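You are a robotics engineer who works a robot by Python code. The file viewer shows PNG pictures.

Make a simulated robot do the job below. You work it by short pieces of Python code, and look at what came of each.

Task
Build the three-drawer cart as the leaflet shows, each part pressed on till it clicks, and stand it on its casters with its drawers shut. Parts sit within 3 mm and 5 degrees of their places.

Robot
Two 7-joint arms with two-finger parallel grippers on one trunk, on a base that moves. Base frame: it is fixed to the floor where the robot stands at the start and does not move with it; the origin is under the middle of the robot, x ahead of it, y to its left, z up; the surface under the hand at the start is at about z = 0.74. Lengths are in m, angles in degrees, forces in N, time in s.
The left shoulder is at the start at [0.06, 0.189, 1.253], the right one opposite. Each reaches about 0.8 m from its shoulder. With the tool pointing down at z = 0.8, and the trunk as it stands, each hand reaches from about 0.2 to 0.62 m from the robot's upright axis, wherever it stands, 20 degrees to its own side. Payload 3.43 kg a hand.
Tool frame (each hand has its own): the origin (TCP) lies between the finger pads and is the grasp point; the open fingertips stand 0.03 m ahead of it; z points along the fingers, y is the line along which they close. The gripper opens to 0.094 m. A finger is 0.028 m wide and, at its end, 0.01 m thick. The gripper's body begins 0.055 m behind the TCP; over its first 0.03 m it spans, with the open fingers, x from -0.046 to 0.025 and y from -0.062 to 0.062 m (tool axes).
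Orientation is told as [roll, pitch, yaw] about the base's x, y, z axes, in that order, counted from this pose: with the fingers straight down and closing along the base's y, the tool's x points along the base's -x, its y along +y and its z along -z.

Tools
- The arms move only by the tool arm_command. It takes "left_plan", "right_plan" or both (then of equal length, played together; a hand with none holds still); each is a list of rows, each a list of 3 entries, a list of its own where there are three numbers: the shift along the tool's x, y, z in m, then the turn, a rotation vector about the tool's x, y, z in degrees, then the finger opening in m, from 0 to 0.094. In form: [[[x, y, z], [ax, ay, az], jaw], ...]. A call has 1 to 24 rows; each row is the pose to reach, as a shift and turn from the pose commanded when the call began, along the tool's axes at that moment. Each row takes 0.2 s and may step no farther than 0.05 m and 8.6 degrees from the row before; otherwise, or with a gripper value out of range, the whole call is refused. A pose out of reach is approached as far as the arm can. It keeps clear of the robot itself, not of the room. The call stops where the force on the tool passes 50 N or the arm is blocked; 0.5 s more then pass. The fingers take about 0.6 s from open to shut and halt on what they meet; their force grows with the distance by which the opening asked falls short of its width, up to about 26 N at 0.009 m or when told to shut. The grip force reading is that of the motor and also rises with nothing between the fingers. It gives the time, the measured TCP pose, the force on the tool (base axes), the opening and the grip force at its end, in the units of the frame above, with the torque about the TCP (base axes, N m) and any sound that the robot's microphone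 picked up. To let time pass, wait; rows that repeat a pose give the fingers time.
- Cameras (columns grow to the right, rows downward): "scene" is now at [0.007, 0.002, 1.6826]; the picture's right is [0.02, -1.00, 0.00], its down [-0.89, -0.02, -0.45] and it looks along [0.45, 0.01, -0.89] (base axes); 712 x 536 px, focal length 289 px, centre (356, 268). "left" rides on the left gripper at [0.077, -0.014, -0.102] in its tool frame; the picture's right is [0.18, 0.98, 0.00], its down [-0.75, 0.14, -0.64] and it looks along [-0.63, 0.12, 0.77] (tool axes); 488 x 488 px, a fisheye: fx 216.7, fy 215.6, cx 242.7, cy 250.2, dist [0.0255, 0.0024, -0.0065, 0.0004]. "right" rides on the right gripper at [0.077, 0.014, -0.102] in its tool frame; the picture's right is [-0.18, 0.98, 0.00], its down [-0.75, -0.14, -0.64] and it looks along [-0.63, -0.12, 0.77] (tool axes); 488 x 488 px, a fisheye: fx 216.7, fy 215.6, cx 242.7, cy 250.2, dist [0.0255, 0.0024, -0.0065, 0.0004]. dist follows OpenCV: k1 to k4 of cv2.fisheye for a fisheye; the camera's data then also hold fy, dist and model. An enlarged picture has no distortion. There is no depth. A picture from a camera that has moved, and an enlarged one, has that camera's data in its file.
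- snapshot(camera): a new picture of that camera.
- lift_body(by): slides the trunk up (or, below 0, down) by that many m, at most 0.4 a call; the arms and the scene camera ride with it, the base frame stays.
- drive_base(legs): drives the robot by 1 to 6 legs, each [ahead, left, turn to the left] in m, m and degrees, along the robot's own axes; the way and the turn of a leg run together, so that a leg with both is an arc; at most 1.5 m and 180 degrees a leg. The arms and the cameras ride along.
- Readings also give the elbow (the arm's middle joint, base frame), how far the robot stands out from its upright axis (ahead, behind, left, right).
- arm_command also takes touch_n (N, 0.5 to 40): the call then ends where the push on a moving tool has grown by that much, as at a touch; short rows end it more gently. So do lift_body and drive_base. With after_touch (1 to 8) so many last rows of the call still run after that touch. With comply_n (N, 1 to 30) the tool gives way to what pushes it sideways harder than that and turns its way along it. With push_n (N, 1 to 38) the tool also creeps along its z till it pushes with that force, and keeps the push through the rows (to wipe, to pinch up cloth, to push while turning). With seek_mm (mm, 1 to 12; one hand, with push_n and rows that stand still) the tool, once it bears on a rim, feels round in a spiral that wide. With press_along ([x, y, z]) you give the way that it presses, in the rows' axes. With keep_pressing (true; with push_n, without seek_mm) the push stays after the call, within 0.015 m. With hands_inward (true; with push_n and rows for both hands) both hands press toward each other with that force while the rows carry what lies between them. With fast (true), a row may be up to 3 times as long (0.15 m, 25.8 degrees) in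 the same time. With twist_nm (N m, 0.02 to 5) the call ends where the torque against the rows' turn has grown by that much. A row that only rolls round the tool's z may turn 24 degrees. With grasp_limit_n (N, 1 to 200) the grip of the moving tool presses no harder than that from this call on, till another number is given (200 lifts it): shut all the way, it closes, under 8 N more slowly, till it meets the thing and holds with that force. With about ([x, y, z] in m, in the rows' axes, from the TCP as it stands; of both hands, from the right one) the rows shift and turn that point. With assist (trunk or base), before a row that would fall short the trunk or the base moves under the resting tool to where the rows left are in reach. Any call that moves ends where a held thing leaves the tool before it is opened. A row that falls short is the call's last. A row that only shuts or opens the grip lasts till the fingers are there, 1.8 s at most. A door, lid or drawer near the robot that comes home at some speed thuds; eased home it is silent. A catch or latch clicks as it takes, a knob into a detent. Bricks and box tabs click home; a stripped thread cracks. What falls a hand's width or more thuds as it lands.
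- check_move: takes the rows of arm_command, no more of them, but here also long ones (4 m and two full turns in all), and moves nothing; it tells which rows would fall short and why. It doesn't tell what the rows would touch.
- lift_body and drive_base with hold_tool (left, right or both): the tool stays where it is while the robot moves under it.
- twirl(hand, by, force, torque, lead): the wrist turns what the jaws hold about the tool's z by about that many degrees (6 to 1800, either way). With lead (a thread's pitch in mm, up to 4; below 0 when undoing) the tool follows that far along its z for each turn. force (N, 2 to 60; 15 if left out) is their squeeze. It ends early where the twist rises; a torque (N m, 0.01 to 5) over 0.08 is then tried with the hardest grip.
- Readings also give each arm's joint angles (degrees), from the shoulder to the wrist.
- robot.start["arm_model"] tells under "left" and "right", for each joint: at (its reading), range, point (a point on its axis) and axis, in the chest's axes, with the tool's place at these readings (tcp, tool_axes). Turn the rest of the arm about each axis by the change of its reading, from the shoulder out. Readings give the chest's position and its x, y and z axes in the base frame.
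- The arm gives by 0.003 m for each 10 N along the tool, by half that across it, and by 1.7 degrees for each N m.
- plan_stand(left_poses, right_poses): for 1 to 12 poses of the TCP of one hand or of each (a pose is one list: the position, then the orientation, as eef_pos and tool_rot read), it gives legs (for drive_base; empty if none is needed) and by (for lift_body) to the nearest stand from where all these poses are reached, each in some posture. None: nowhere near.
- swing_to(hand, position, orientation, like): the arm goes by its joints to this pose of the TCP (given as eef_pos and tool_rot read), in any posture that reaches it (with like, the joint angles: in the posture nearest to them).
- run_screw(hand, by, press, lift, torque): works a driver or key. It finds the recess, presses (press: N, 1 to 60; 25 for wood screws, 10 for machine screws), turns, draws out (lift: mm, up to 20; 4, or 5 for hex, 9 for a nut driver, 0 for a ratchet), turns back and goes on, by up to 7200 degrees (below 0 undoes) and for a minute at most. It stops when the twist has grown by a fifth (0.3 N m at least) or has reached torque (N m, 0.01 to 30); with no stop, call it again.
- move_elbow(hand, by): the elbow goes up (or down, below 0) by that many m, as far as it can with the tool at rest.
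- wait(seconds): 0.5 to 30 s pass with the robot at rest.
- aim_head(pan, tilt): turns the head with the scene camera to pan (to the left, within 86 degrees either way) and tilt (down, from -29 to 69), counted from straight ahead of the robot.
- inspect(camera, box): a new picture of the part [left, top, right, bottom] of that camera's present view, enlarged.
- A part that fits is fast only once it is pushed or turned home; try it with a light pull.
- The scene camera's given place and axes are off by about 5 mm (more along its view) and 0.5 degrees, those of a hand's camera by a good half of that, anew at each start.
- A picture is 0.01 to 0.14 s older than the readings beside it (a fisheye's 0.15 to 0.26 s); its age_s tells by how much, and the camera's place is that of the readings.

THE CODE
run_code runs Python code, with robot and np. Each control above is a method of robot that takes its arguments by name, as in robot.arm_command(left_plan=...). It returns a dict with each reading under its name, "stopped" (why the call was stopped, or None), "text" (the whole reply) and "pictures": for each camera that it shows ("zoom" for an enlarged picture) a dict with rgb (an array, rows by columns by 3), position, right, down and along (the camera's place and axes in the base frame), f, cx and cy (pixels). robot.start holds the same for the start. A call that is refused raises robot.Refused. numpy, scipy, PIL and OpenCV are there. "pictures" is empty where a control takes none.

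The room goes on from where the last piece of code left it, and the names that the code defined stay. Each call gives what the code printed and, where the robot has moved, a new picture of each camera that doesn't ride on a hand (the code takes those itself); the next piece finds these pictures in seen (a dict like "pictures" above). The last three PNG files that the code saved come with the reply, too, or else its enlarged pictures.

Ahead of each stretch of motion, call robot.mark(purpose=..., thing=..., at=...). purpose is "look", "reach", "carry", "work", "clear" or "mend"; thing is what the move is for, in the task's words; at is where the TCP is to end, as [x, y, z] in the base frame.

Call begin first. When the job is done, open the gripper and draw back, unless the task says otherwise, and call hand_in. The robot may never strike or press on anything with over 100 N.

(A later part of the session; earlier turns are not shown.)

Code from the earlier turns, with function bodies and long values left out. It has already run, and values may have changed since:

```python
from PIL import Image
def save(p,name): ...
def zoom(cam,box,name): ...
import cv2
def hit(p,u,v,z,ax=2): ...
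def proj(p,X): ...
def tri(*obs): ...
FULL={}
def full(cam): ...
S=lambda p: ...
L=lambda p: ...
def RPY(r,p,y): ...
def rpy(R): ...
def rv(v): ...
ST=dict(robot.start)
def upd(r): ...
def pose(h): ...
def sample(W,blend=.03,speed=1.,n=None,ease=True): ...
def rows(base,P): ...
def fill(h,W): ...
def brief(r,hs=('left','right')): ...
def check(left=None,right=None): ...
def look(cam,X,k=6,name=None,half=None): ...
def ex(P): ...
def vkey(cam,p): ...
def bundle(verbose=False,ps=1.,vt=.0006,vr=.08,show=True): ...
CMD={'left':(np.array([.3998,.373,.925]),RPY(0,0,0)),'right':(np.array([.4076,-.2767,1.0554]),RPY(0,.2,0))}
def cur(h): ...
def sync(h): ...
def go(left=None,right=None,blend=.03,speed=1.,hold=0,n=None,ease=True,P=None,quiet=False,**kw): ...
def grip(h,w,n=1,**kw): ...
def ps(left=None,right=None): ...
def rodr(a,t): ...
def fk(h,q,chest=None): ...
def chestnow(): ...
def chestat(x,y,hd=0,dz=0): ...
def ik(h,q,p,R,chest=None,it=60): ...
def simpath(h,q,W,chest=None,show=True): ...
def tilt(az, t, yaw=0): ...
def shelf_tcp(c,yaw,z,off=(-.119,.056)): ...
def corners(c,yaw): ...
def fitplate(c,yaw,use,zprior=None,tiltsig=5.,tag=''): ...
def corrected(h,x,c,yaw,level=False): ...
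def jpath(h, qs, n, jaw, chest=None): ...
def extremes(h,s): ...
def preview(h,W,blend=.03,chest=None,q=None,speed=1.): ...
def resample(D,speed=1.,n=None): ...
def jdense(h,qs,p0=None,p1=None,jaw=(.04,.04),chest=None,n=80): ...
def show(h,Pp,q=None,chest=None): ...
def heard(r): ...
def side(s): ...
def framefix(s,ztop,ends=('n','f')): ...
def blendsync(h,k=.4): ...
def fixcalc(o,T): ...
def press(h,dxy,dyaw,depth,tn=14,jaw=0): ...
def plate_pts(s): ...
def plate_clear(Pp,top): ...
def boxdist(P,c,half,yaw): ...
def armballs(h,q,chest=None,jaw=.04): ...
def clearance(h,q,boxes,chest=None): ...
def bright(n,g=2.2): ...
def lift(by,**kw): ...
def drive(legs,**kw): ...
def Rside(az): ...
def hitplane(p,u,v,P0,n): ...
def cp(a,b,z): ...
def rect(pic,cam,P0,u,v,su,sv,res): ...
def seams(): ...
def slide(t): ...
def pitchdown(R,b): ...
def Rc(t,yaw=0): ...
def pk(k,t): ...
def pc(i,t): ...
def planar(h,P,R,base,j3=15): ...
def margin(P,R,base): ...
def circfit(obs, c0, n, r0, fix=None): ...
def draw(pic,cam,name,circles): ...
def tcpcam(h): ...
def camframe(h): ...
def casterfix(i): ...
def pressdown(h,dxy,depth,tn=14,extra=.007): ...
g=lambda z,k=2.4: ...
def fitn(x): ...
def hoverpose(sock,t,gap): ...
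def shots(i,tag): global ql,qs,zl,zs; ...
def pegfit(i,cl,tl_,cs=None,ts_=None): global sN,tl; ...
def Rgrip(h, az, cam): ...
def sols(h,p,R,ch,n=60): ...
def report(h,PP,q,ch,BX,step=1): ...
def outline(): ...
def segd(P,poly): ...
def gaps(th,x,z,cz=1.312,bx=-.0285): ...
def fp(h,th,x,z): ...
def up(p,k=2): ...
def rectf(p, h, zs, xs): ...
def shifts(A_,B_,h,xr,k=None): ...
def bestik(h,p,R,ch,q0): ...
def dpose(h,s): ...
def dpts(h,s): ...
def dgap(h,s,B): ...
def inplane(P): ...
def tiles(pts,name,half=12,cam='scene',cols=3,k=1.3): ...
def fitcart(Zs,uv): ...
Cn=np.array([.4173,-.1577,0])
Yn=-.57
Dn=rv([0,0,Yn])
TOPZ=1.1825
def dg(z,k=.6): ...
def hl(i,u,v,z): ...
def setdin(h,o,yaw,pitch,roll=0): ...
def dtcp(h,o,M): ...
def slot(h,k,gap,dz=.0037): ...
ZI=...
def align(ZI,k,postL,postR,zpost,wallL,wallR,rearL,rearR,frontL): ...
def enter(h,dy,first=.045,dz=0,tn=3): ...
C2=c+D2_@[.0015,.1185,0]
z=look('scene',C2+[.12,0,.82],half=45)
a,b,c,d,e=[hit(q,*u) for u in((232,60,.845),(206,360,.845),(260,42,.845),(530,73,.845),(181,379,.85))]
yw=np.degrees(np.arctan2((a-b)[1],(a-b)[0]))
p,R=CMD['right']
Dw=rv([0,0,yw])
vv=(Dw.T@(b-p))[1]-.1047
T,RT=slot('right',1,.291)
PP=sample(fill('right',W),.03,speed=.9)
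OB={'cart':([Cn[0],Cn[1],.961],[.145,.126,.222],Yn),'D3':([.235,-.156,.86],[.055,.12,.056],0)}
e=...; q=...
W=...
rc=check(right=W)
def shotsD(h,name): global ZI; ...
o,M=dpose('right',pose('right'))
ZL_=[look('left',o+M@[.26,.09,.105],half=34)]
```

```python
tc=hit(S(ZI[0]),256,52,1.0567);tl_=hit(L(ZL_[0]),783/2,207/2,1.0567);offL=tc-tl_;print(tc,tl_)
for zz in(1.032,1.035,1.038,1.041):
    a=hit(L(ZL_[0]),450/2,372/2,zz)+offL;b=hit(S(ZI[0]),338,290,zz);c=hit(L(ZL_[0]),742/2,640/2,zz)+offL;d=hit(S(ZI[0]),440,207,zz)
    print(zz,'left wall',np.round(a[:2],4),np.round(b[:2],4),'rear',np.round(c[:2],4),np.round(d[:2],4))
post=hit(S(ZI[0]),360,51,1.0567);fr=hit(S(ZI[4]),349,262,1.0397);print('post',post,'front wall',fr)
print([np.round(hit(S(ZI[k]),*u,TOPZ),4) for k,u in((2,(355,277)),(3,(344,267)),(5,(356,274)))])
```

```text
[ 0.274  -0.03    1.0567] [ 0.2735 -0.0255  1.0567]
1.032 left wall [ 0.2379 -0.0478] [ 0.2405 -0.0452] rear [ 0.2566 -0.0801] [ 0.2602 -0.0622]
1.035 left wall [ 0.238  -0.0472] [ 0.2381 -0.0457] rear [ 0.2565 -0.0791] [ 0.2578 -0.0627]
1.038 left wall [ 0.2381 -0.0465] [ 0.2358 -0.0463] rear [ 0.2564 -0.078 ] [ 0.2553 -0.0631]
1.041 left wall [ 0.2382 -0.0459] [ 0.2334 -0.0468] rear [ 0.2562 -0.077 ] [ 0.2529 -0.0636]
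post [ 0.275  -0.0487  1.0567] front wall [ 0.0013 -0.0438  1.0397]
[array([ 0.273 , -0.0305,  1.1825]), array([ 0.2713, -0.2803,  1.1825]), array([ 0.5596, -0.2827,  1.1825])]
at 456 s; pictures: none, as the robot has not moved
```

```python
pm,Rm=pose('right');p,R=CMD['right'];goal=pm+[0,-.0037,.0003];Rgoal=rv([0,-.45,0])@Rm
r=go(P={'right':[(p+[.004,-.004,.0003],rv([0,-.45,0])@R,0)]})
pm2,Rm2=pose('right');rear=lambda p,R:dpose('right',(p,R))[0]+dpose('right',(p,R))[1]@[.277,0,0]
err=rear(goal,Rgoal)-rear(pm2,Rm2);print('left to go',np.round(err*1000,1))
robot.mark(purpose='work',thing='drawer',at=[float(x) for x in slot('right',1,.072)[0]])
if abs(err[1])<.0025 and abs(err[2])<.003:
    r=enter('right',err[1]*.7,dz=err[2]*.5)
    if not r['stopped']:
        p,R=CMD['right'];d=.2005-pose('right')[0][0];r=go(right=[(p+Dn[:,0]*d,R,0)],speed=.5);print('left',r['left_force'])
full('scene');z=zoom('scene',[290,150,420,310],'ins.png')
```

```text
t 456.8 stopped: None
  right [-0.0167, -0.2121, 1.0117] [-0.9, 0.5, 89.6] F [-0.1, 0.4, -2.5] T [-0.15, 0.26, 0.03] w 0.0117 g 26.1 q [-32.8, 1.0, 62.3, 105.1, -4.9, 11.1, -51.4]
  | right joints allow a turn about the tool's z of: [220.0, -280.0]
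  read-cmd right [-1.5  2.9  0.  -0.3  0.2 -0.2]
left to go [-5.   1.  -1.8]
t 459.1 stopped: None
  right [0.0293, -0.2127, 1.0113] [-0.8, 0.5, 89.6] F [-0.4, 0.2, -2.4] T [-0.14, 0.26, 0.07] w 0.0117 g 26.4 q [-27.7, 7.4, 58.6, 98.1, -3.3, 15.3, -58.2]
  | right joints allow a turn about the tool's z of: [230.0, -110.0]
  read-cmd right [-0.5  2.   0.5 -0.3  0.3 -0.2]
other [0.0, 0.4, 5.1]
t 461.2 stopped: None
  right [0.1998, -0.2139, 1.0099] [-1.0, 0.3, 89.8] F [0.2, 1.0, -2.7] T [-0.19, 0.26, 0.1] w 0.0117 g 25.9 q [-16.9, 34.8, 41.1, 67.4, -1.0, 35.8, -71.6]
  | right joints allow a turn about the tool's z of: [240.0, -100.0]
  read-cmd right [-1.2  2.5 -0.9 -0.1  0.1 -0. ]
left [0.5, -1.3, 5.2]
at 461 s; pictures: scene, ins.png
```

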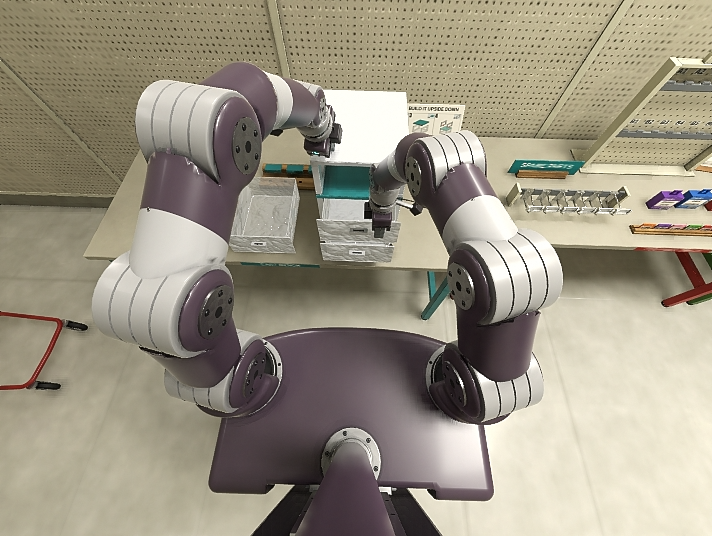

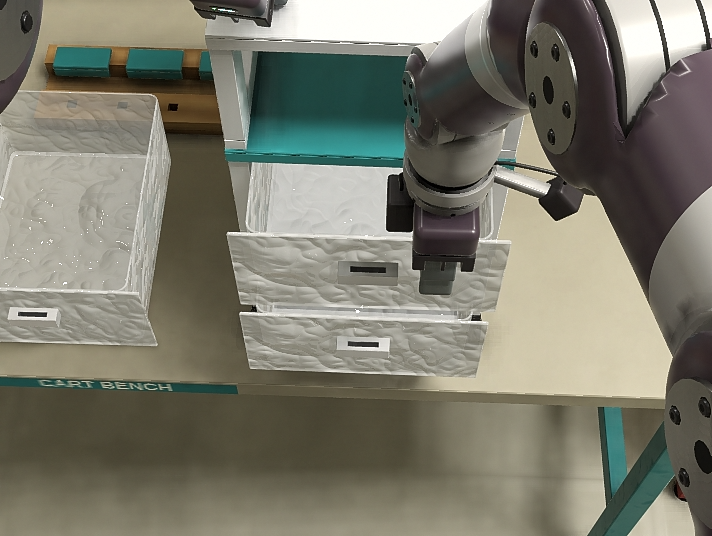

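```python
z=look('scene',[.33,.2,.82],half=42);Image.fromarray(g(z,1.)).resize((1424,1072),Image.BICUBIC).save('d1.png');ZD1=z
RL=RPY(0,0,-90)
for b,P_ in(((-.29,-.04,0,.024),[.2605,.255,.817]),((-.29,-.04,0,.024),[.2605,.255,.9]),((-.29,-.04,0,.13),[-.02,-.10,1.137]),((-.29,-.04,0,.13),[.2,-.10,1.137]),((-.29,-.04,0,.15),[.2,-.10,1.137])):
    q,e=ik('left',[10,50,15,80,0,30,-90],np.array(P_),RL,chestat(*b),it=300);print(b,P_,np.round(q),'%.4f'%e)
```

```text
(-0.29, -0.04, 0, 0.024) [0.2605, 0.255, 0.817] [  12.   91.    7.   46.    0.   37. -102.] 0.0001
(-0.29, -0.04, 0, 0.024) [0.2605, 0.255, 0.9] [  12.   74.   11.   60.    0.   36. -102.] 0.0000
(-0.29, -0.04, 0, 0.13) [-0.02, -0.1, 1.137] [-50.  27.  27. 111.   0.  16. -40.] 0.0000
(-0.29, -0.04, 0, 0.13) [0.2, -0.1, 1.137] [-30.  54.  10.  73.   0.  43. -60.] 0.0001
(-0.29, -0.04, 0, 0.15) [0.2, -0.1, 1.137] [-30.  56.  11.  72.   0.  41. -60.] 0.0001
at 461 s; pictures: d1.png
```

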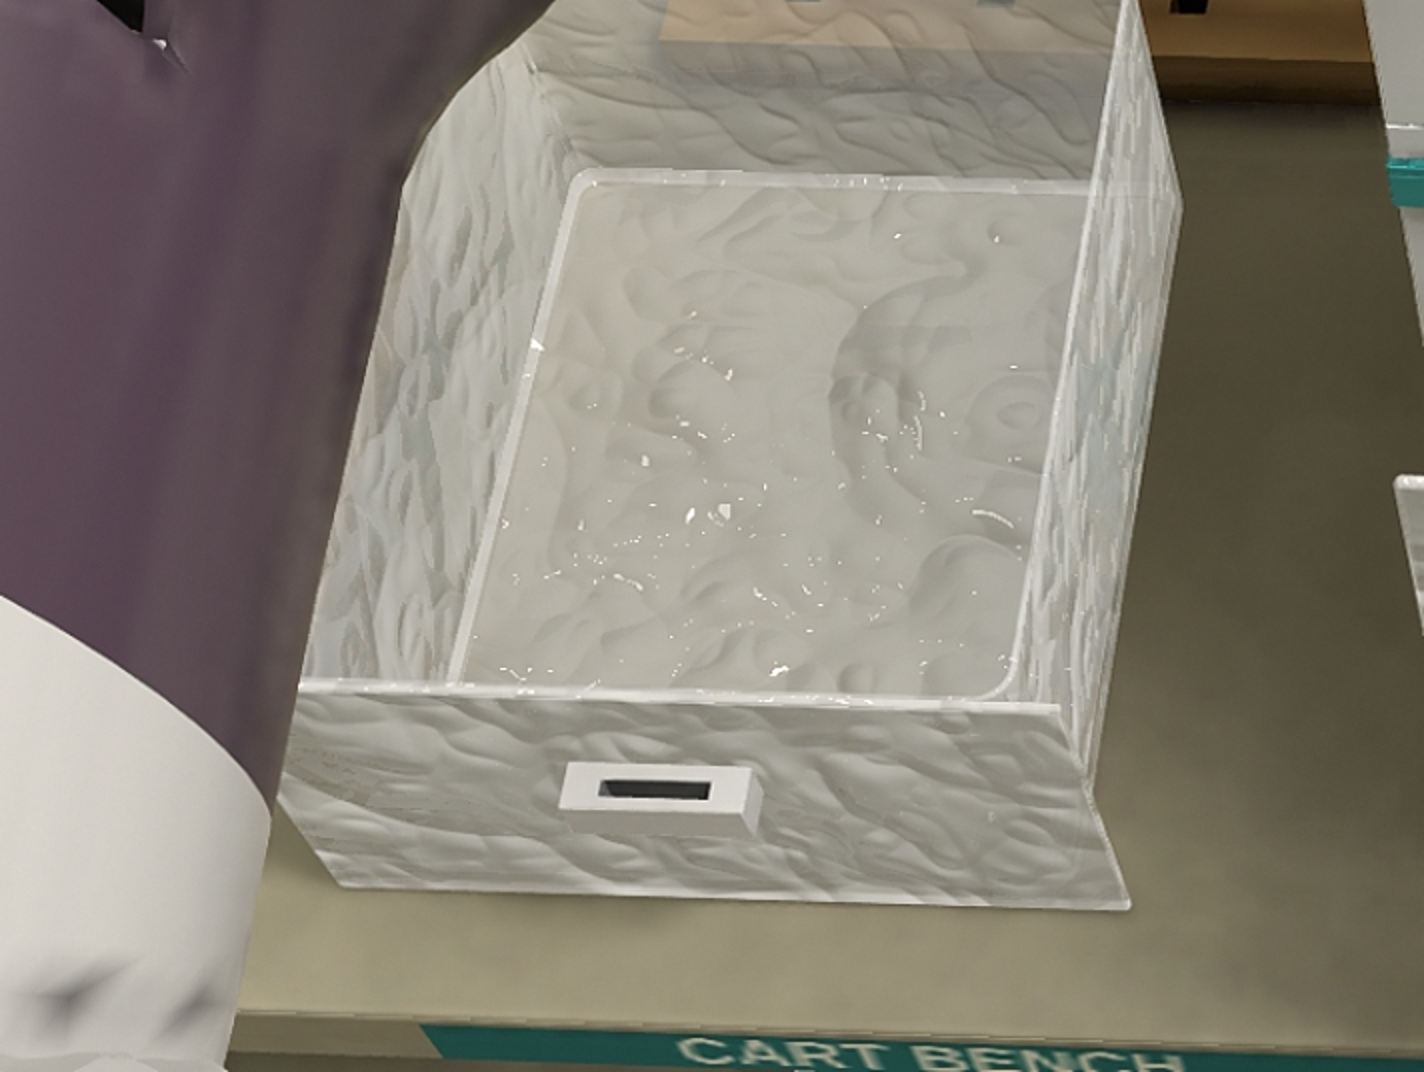

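```python
q=S(ZD1);a,b,c,d,e_=[hit(q,u/2,v/2,zz) for u,v,zz in((302,686,.85),(1059,709,.85),(1127,2,.845),(1022,650,.845),(1131,909,.741))]
Y1=float(np.degrees(np.arctan2((c-d)[1],(c-d)[0])));print(a,b,c,d,e_,Y1,np.degrees(np.arctan2(-(a-b)[0],(a-b)[1])))
br=[hit(q,u/2,v/2,.815) for u,v in((568,761),(755,767),(744,813),(558,808),(602,779),(712,781),(709,799),(598,796))];print(np.round(br,4))
D1_=rv([0,0,Y1]);C1=b+D1_@[.0015,.1185,0];C1[2]=0;G1=C1+D1_@[0,.055,.817];R1_=RPY(0,0,-90+Y1);print(C1,G1)
p,R=CMD['right'];pd=p-[0,0,.0028];pl,Rl=CMD['left'];DY=.12
WRr=[(pd+[-.004,0,.075],RPY(0,0,90),.035),([.22,-.38,1.12],tilt(0,25,90),0)]
WLl=[(pl+[-.003,0,.03],Rl,0),([.275,.06,1.2],tilt(0,12,-92),.04),([.26,.125,1.05],R1_,.04),(G1+[0,-DY,.085],R1_,.04)]
OB={'cart':([Cn[0],Cn[1],.961],[.145,.126,.222],Yn),'D':([.235,-.156,.922],[.055,.12,.118],0),'D1':([.40,.2,.795],[.145,.12,.055],0)}
PL=sample(fill('left',WLl),.02);report('left',PL,np.array(ST['left_joint angles']),chestnow(),OB)
rc=check(left=WLl);rc2=check(right=WRr)
```

```text
[0.2566 0.2908 0.85  ] [0.2569 0.0824 0.85  ] [0.5167 0.098  0.845 ] [0.279  0.0968 0.845 ] [0.2562 0.0822 0.741 ] 0.29427424278185177 0.07754564688737806
[[0.2566 0.2286 0.815 ]
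 [0.2566 0.1755 0.815 ]
 [0.2414 0.176  0.815 ]
 [0.2411 0.2283 0.815 ]
 [0.2511 0.2179 0.815 ]
 [0.2515 0.1868 0.815 ]
 [0.2456 0.1866 0.815 ]
 [0.2454 0.2179 0.815 ]]
[0.2578 0.2009 0.    ] [0.2575 0.2559 0.817 ]
[ 0.299 -0.069  1.233] [-12.  14.  34.  73.  -3.  27. -85.] 0.000 cart 0.082(body) D 0.206(body) D1 0.413(body) tip 0.025 0.170 0.389
[ 0.291 -0.028  1.227] [ -7.  15.  32.  72.   0.  35. -90.] 0.000 cart 0.091(body) D 0.209(body) D1 0.408(body) tip 0.017 0.161 0.367
[0.284 0.013 1.214] [ -2.  19.  30.  70.   1.  42. -94.] 0.000 cart 0.084(body) D 0.206(body) D1 0.400(body) tip 0.043 0.154 0.343
[0.276 0.054 1.2  ] [  2.  23.  27.  68.   1.  49. -96.] 0.000 cart 0.081(body) D 0.204(body) D1 0.393(body) tip 0.084 0.158 0.322
[0.271 0.076 1.163] [  5.  28.  27.  66.   1.  49. -98.] 0.000 cart 0.070(body) D 0.181(body) D1 0.362(body) tip 0.106 0.146 0.284
[0.267 0.093 1.123] [  7.  33.  28.  64.   1.  49. -99.] 0.000 cart 0.077(body) D 0.156(body) D1 0.326(body) tip 0.124 0.140 0.243
[0.263 0.111 1.083] [   9.   39.   29.   61.    1.   49. -100.] 0.000 cart 0.095(body) D 0.139(body) D1 0.288(body) tip 0.141 0.147 0.203
[0.26  0.125 1.042] [  10.   45.   29.   58.    0.   48. -101.] 0.000 cart 0.110(body) D 0.128(body) D1 0.247(body) tip 0.156 0.161 0.162
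[0.259 0.129 0.998] [  11.   50.   30.   54.    0.   45. -101.] 0.000 cart 0.114(body) D 0.119(body) D1 0.203(body) tip 0.160 0.165 0.118
[0.258 0.132 0.954] [  11.   57.   31.   50.    0.   42. -101.] 0.000 cart 0.117(body) D 0.122(body) D1 0.159(body) tip 0.163 0.168 0.074
[0.258 0.135 0.919] [  11.   62.   30.   46.    0.   41. -102.] 0.000 cart 0.120(body) D 0.124(body) D1 0.124(body) tip 0.166 0.171 0.039
[0.257 0.136 0.902] [  12.   66.   30.   44.    0.   40. -102.] 0.000 cart 0.121(body) D 0.126(body) D1 0.107(body) tip 0.167 0.172 0.022
every row is in reach
every row is in reach
at 461 s; pictures: scene
```

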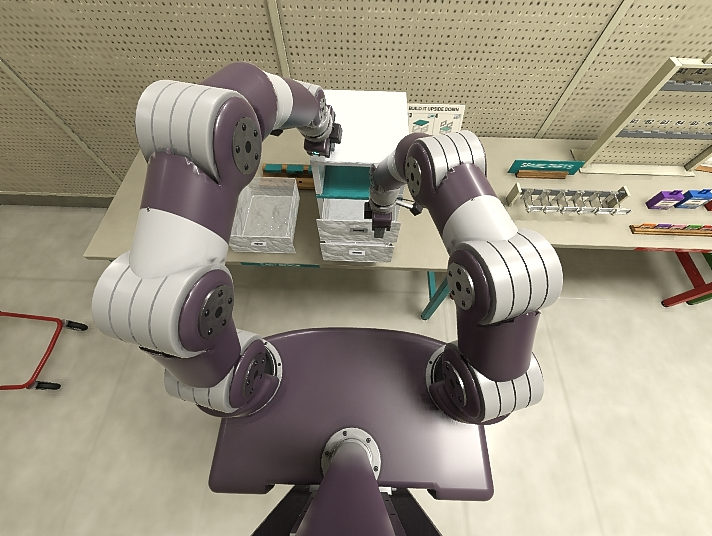

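```python
robot.mark(purpose='clear',thing='drawer',at=[float(x) for x in WRr[0][0]])
r=go(P={'right':[(pd,R,0),(pd,R,.035)]},quiet=True);print(r['right_force'],r['right_width'])
WLl[0]=(pl+[-.003,0,.036],Rl,0);WLl[1]=(np.array([.275,.05,1.215]),tilt(0,16,-92),.04)
robot.mark(purpose='reach',thing='drawer',at=[float(x) for x in G1])
r=go(left=WLl,right=WRr,blend=.02)
if not r['stopped']: r=drive([[.001,DY,0]])
full('scene');full('left')
z=look('left',G1+[0,-.03,.03],half=80);im=g(z,1.1).copy()
cv2.polylines(im,[np.array([proj(L(z),C1+D1_@[-.0015,v,.85]) for v in(-.1185,.1185)]).astype(np.int32)],False,(255,0,0),1)
Image.fromarray(im).resize((976,976)).save('p1.png')
```

```text
[-0.2, 0.3, -0.1] 0.0348
t 465.3 stopped: None
  left [0.2569, 0.1397, 0.8996] [-0.2, -0.2, -89.9] F [-0.4, -0.1, 0.7] T [0.01, -0.02, 0.04] w 0.04 g 0.0 q [12.0, 65.7, 29.0, 45.9, 0.3, 39.5, -102.7]
  right [0.2204, -0.3785, 1.1194] [-24.8, 0.2, 90.2] F [0.4, -1.1, 0.1] T [-0.02, 0.02, 0.01] w 0.0 g 20.7 q [5.5, 4.9, 50.5, 85.7, 7.9, 14.2, -102.4]
  | left joints allow a turn about the tool's z of: [70.0, -270.0]
  | right joints allow a turn about the tool's z of: [300.0, -70.0]
  read-cmd left [-0.6  3.8 -2.4 -0.2  0.2 -0.2]
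  read-cmd right [ 0.4  1.5 -0.6 -0.2  0.2  0.2]
t 467.2 stopped: None
  left [0.2574, 0.2561, 0.901] [-0.1, -0.2, -90.0] F [0.0, -0.1, -0.2] T [0.02, -0.04, 0.01] w 0.04 g 0.1 q [12.0, 65.6, 29.0, 46.1, 0.3, 39.3, -102.7]
  right [0.2192, -0.2608, 1.1191] [-24.7, 0.5, 90.1] F [0.1, -0.6, -0.2] T [-0.02, 0.01, 0.0] w 0.0 g 20.9 q [5.4, 5.0, 50.4, 85.7, 7.3, 14.2, -101.9]
base [-0.2911 -0.0392  0.4   ] [array([ 0.4,  2.4, -1. ]), array([ 1.5,  1.3, -0.9])]
at 467 s; pictures: scene, p1.png
```

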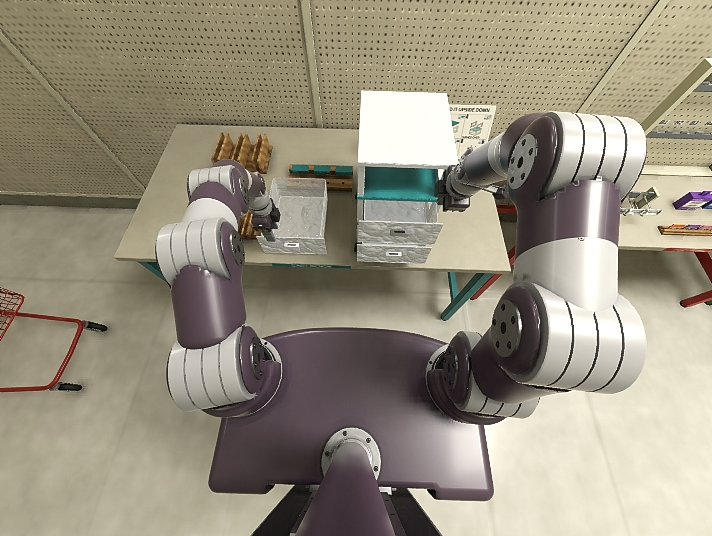

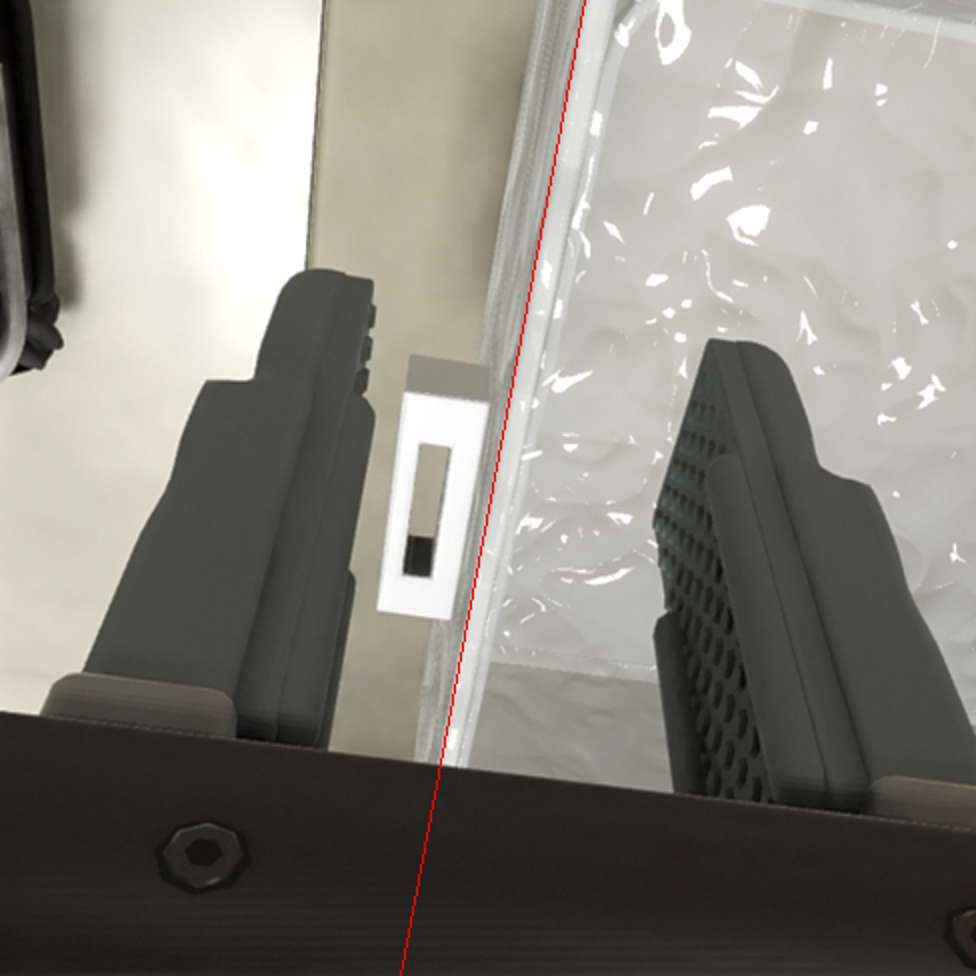

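```python
ZB1=z;ql=L(z);qs=S(ZD1)
for n,a,b in(('front left',(405,392),(558,808)),('front right',(377,609),(744,813)),('back left',(488,403),(568,761)),('slot fl',(420,443),(598,796)),('slot br',(431,578),(712,781))): print(n,tri((ql,a[0]/2,a[1]/2),(qs,b[0]/2,b[1]/2)))
blendsync('left',1.);G1=G1+[.002,0,0]
r=go(left=[(G1+[0,0,.05],R1_,.04),(G1,R1_,.04)],speed=.6,blend=.015)
if not r['stopped'] and abs(r['left_force'][2])<3: r=grip('left',0)
full('scene');ZD1b=look('scene',[.4,.2,.82],half=48);Image.fromarray(g(ZD1b,1.)).resize((1424,1072),Image.BICUBIC).save('d1.png')
```

```text
front left (array([0.2402, 0.2274, 0.8169]), [0.0002, 0.0002])
front right (array([0.2405, 0.1756, 0.8162]), [0.0002, 0.0002])
back left (array([0.2554, 0.2277, 0.817 ]), [0.0, 0.0])
slot fl (array([0.2444, 0.2172, 0.8168]), [0.0, 0.0])
slot br (array([0.2504, 0.1861, 0.8168]), [0.0001, 0.0001])
t 468.7 stopped: None
  left [0.2588, 0.2563, 0.8166] [-0.1, -0.2, -90.0] F [1.2, -0.9, -0.1] T [-0.01, 0.02, -0.03] w 0.04 g 0.2 q [12.0, 86.0, 21.0, 33.0, 0.2, 40.1, -102.6]
  | left joints allow a turn about the tool's z of: [70.0, -270.0]
  read-cmd left [-0.7  0.4 -0.4 -0.2  0.1 -0.3]
t 469.6 stopped: None
  left [0.2591, 0.2565, 0.8163] [0.2, -0.3, -89.6] F [-0.8, -0.3, -0.2] T [0.24, -0.14, -0.03] w 0.0116 g 26.4 q [12.0, 85.8, 21.2, 33.1, 0.4, 39.6, -102.4]
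  | left_mean force: [-0.34, -0.16, 0.22]
  | right_mean force: [-0.06, -0.11, 0.11]
  | left joints allow a turn about the tool's z of: [70.0, -270.0]
  read-cmd left [-0.4  0.6 -0.7 -0.3 -0.2  0.1]
at 470 s; pictures: scene, d1.png
```

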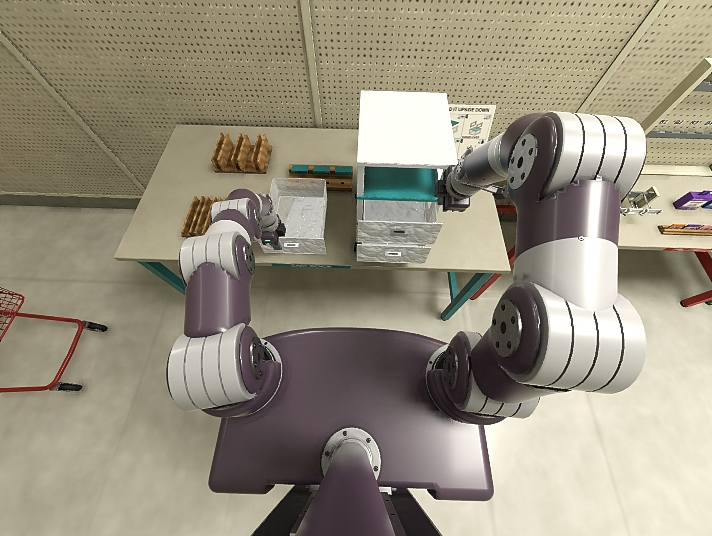

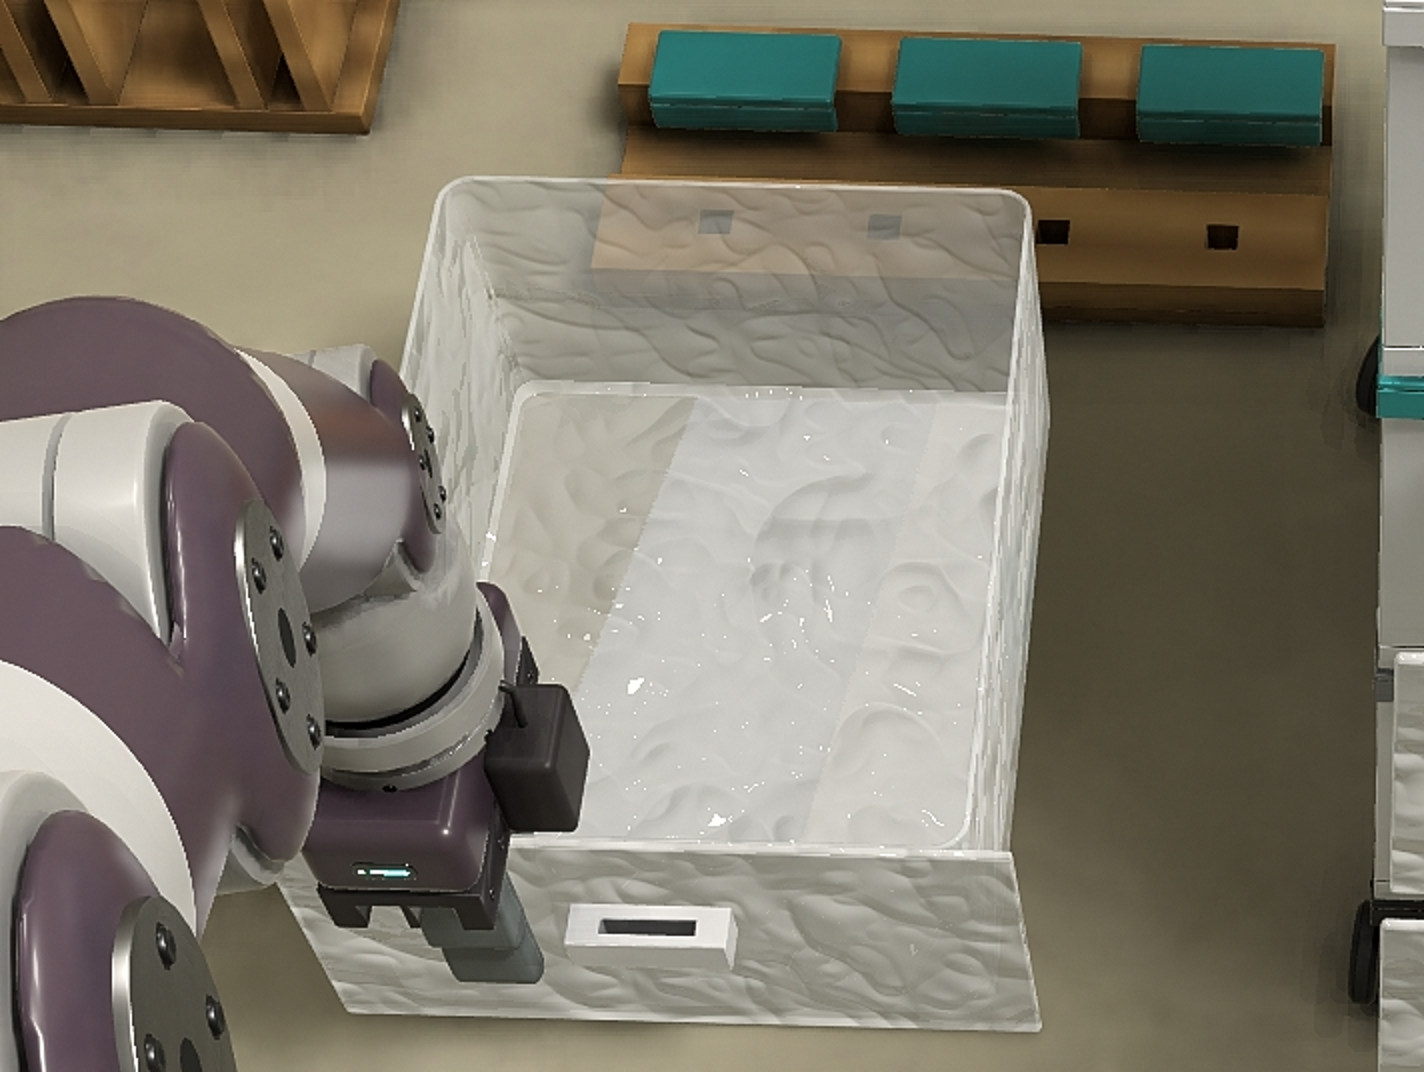

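```python
q=S(ZD1b);a,b,c,d=[hit(q,u/2,v/2,.845) for u,v in((1031,215),(976,810),(470,177),(1000,189))]
yw=np.degrees(np.arctan2((a-b)[1],(a-b)[0]));print(a,b,c,d,yw,np.degrees(np.arctan2(-(c-d)[0],(c-d)[1])))
for h in CMD: blendsync(h,1.)
p,R=CMD['left'];Dw=rv([0,0,yw]);vv=(Dw.T@(b-p))[1]+.1047;print('centre to the left of the TCP',vv,'length',(Dw.T@(c-p))[0])
setdin('left',np.r_[(p+Dw@[0,vv,0])[:2],.74],yw,.6)
robot.mark(purpose='carry',thing='drawer',at=[.2,-.10,1.137])
r=lift(.118)
full('scene');ZC_=tiles([cp(a*.14425,b*.125,TOPZ) for a,b in((-1,1),(-1,-1),(1,1),(1,-1))],'t1.png',cols=2,k=1.)
```

```text
[0.5256 0.0979 0.845 ] [0.2764 0.0956 0.845 ] [0.5359 0.2974 0.845 ] [0.5373 0.1098 0.845 ] 0.5272921720749674 0.4174239253265262
centre to the left of the TCP -0.05637898130997286 length 0.2771653433408958
t 471.6 stopped: None
  left [0.2588, 0.2585, 0.9344] [0.2, 0.1, -89.5] F [-0.4, -0.2, -0.9] T [0.15, 0.24, -0.04] w 0.0116 g 26.3 q [12.1, 84.5, 22.7, 33.2, 0.1, 39.2, -102.2]
  right [0.2201, -0.2597, 1.237] [-24.7, 0.5, 90.1] F [1.2, -0.3, 0.3] T [0.05, 0.0, -0.04] w 0.0 g 20.6 q [5.4, 5.2, 49.6, 86.3, 7.3, 14.2, -101.8]
trunk [-0.966, 0.024] [array([-0.3,  2. ,  0.1]), array([ 1. ,  1. , -0.1])]
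at 472 s; pictures: scene, t1.png
```

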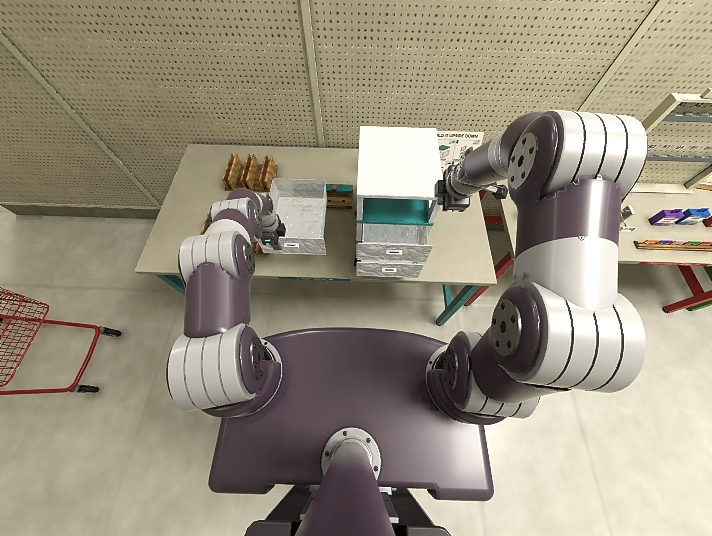

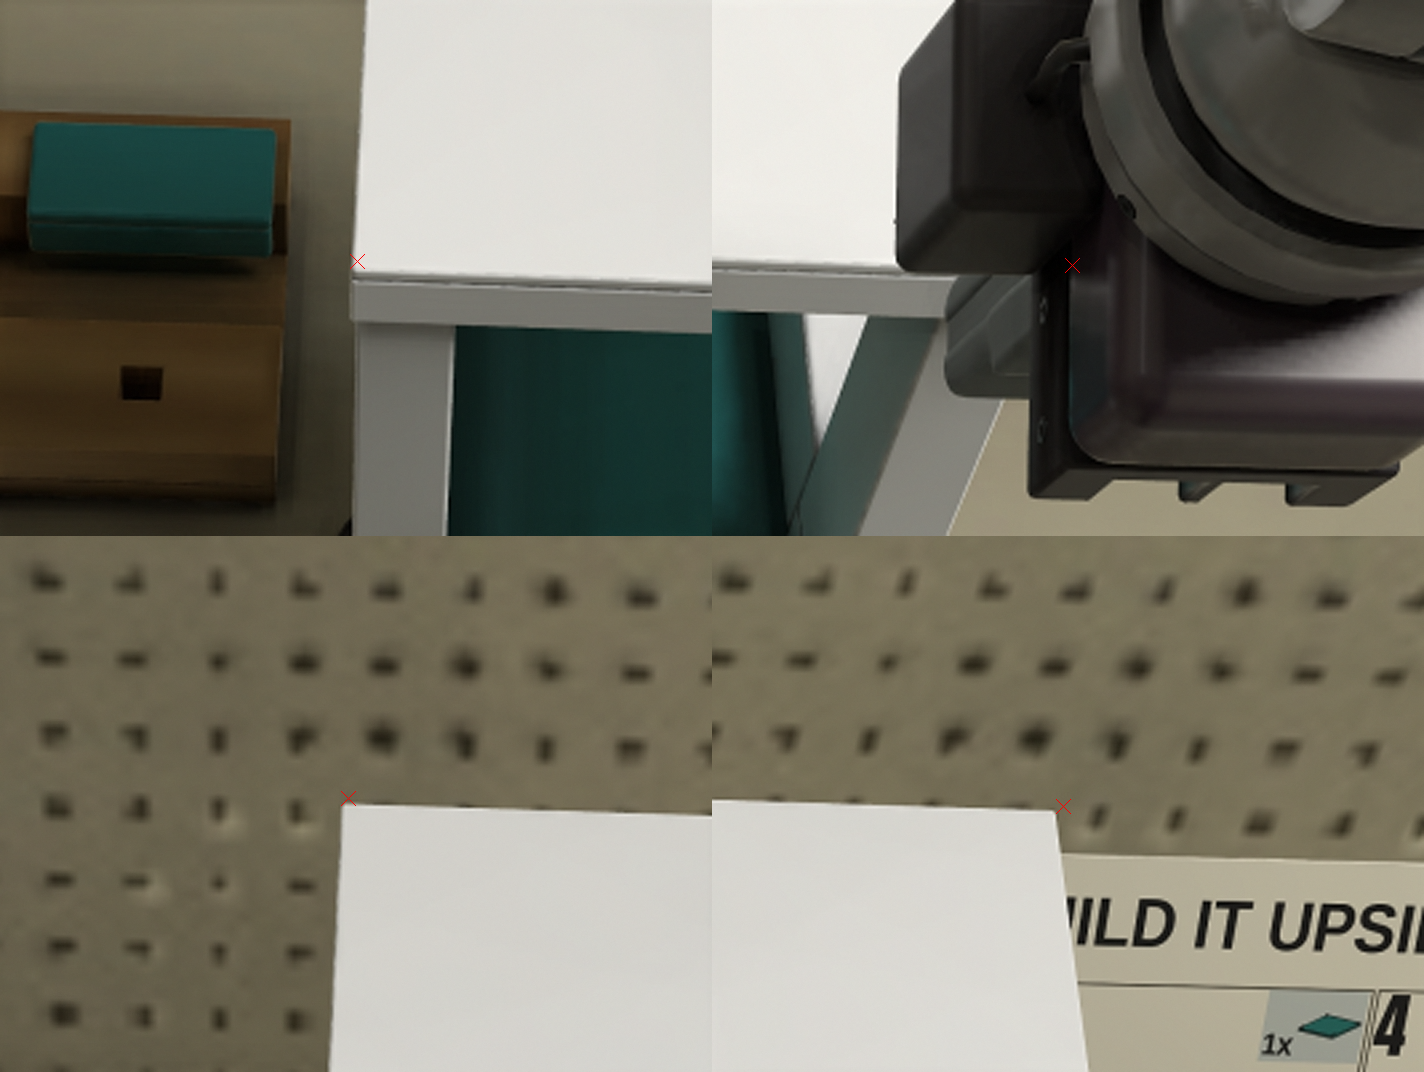

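```python
x=fitcart(ZC_,[(352,271),None,(342,269),(344,276)]);Cn=np.r_[x[:2],0];Yn=float(x[3]);Dn=rv([0,0,Yn])
for h in CMD: blendsync(h,.7)
T,RT=slot('left',2,.291);p,R=CMD['left'];print(T,rpy(RT))
WL=[([.12,.255,1.04],RT,0),([-.03,.24,1.135],RT,0),([-.037,.10,1.142],RT,0),(T+[-.008,.03,.002],RT,0),(T,RT,0)]
HRp=np.array([.30,-.252,1.2098]);RHr=tilt(0,33,90)
PL=sample(fill('left',WL),.03,speed=.9)
PRr=sample(fill('right',[([.25,-.255,1.248],tilt(0,30,90),0),(HRp+[-.004,0,.022],RHr,0)]),.02,n=len(PL)-4)+[(HRp+[0,0,z],RHr,0) for z in(.011,.005,.002,0)]
OB={'cart':([Cn[0],Cn[1],.961],[.145,.126,.222],Yn),'D':([.235,-.156,.922],[.055,.12,.118],0)}
q=np.array(ST['left_joint angles'])
for s in PL:
    q,e=ik('left',q,s[0],s[1]);print(np.round(s[0],3),np.round(q),'%.3f'%e,dgap('left',s,OB))
rc=robot.check_move(left_plan=rows(CMD['left'],PL),right_plan=rows(CMD['right'],PRr));print(rc['text'])
if 'every row' in rc['text']:
    r=go(P={'left':PL,'right':PRr},hold=2);shotsD('left','t6.png');full('right');save(FULL['right'],'rr.png')
```

```text
cart top [ 0.4157 -0.1567  1.1822 -0.4521] res px [ 0.  -0.2 -0.3  0.2  0.2  0. ]
[-0.0199 -0.0968  1.1367] [  0.8     -0.2987 -90.5825]
[0.241 0.258 0.948] [  12.   76.   30.   39.    0.   35. -103.] 0.000 cart 0.117 D 0.118 maxx 0.520
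[0.209 0.257 0.973] [  13.   63.   39.   50.    1.   28. -104.] 0.000 cart 0.126 D 0.118 maxx 0.487
[0.176 0.256 0.997] [  14.   52.   45.   59.    1.   23. -106.] 0.000 cart 0.125 D 0.117 maxx 0.454
[0.144 0.255 1.022] [  16.   41.   51.   68.    1.   19. -108.] 0.000 cart 0.124 D 0.123 maxx 0.422
[0.111 0.254 1.045] [  17.   32.   55.   77.    2.   15. -110.] 0.000 cart 0.121 D 0.128 maxx 0.389
[0.077 0.251 1.067] [  18.   23.   58.   86.    3.   12. -112.] 0.000 cart 0.118 D 0.124 maxx 0.355
[0.042 0.247 1.089] [  20.   14.   61.   94.    3.   10. -114.] 0.000 cart 0.114 D 0.120 maxx 0.321
[0.008 0.244 1.111] [  22.    6.   62.  103.    4.    8. -117.] 0.000 cart 0.110 D 0.117 maxx 0.286
[-0.024  0.233  1.131] [  22.   -2.   62.  112.    5.    7. -118.] 0.000 cart 0.101 D 0.107 maxx 0.254
[-0.032  0.195  1.137] [  13.   -5.   61.  118.    7.    5. -111.] 0.000 cart 0.067 D 0.071 maxx 0.246
[-0.034  0.154  1.139] [   1.   -3.   58.  121.    9.    2. -101.] 0.000 cart 0.036 D 0.036 maxx 0.244
[-0.036  0.114  1.141] [-11.   1.  54. 124.  13.   1. -94.] 0.000 cart 0.031 D 0.025 maxx 0.242
[-0.036  0.073  1.141] [-22.   7.  47. 126.  18.  -0. -87.] 0.000 cart 0.030 D 0.025 maxx 0.243
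[-0.033  0.032  1.141] [-32.  15.  37. 128.  23.  -0. -82.] 0.000 cart 0.028 D 0.024 maxx 0.245
[-0.031 -0.008  1.14 ] [-39.  28.  19. 133.  27.  -1. -79.] 0.000 cart 0.025 D 0.024 maxx 0.247
[-0.029 -0.049  1.139] [-45.  46. -12. 143. -12.   2. -33.] 0.000 cart 0.022 D 0.023 maxx 0.249
[-0.024 -0.081  1.138] [-49.  50. -16. 139.  -5.   6. -37.] 0.000 cart 0.018 D 0.021 maxx 0.254
[-0.02  -0.097  1.137] [-50.  52. -18. 137.  -3.   9. -37.] 0.000 cart 0.013 D 0.020 maxx 0.258
every row is in reach
t 476.9 stopped: None
  left [-0.021, -0.0964, 1.1367] [0.5, -0.2, -90.8] F [-0.8, -0.2, -1.3] T [0.14, 0.31, 0.04] w 0.0116 g 26.3 q [-50.1, 11.5, 55.4, 92.1, -0.9, 20.5, -40.2]
  right [0.301, -0.2537, 1.2114] [-33.2, -0.2, 90.0] F [-0.5, 0.2, 4.6] T [-0.04, -0.02, 0.0] w 0.0 g 20.4 q [4.0, 19.4, 50.7, 69.3, 16.2, 7.6, -108.9]
  | left_mean force: [0.08, -0.38, -2.26]
  | right_mean force: [-1.22, -0.11, 5.58]
  | left joints allow a turn about the tool's z of: [130.0, -210.0]
  | right joints allow a turn about the tool's z of: [360.0, -70.0]
  read-cmd left [-1.1  0.4  0.   0.1  0.3 -0.2]
  read-cmd right [ 1.  -1.7  1.6  0.2 -0.2 -0. ]
at 477 s; pictures: scene, t6.png, rr.png
```

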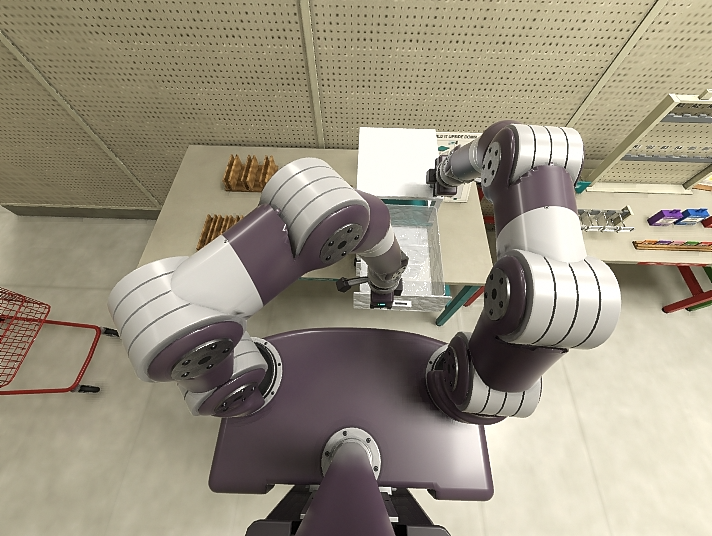

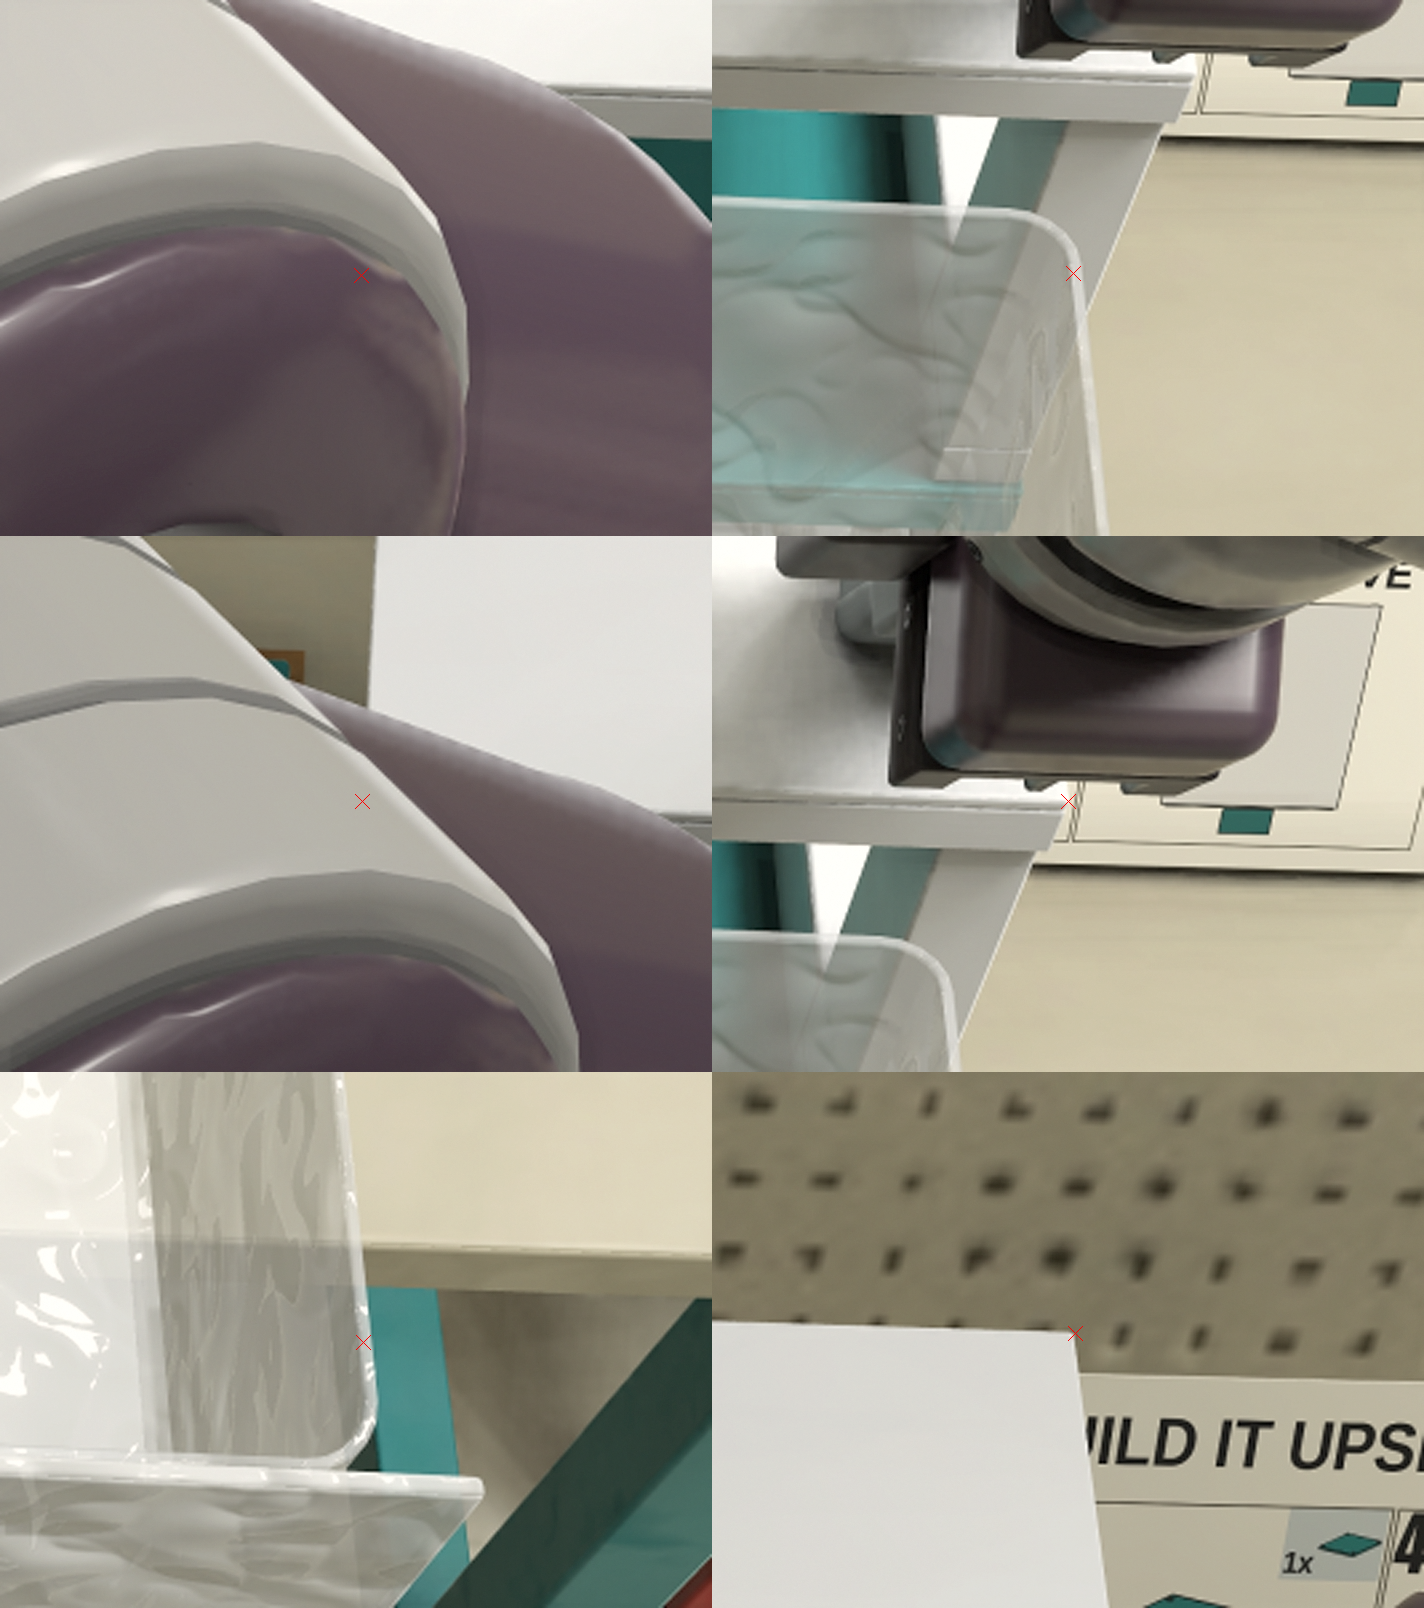

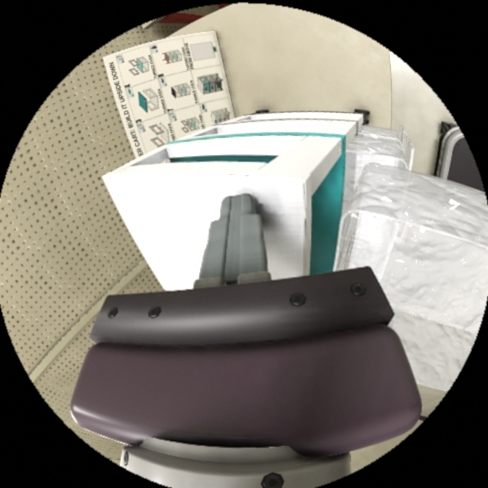

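```python
o,M=dpose('left',pose('left'));print(o+M@[.277,0,.105])
ZR_=look('right',o+M@[.27,-.10,.105],half=42);Image.fromarray(cv2.resize(dg(ZR_,.5),(976,976),interpolation=cv2.INTER_CUBIC)).save('t3.png')
```

```text
[ 0.2563 -0.1561  1.1639]
at 477 s; pictures: t3.png
```

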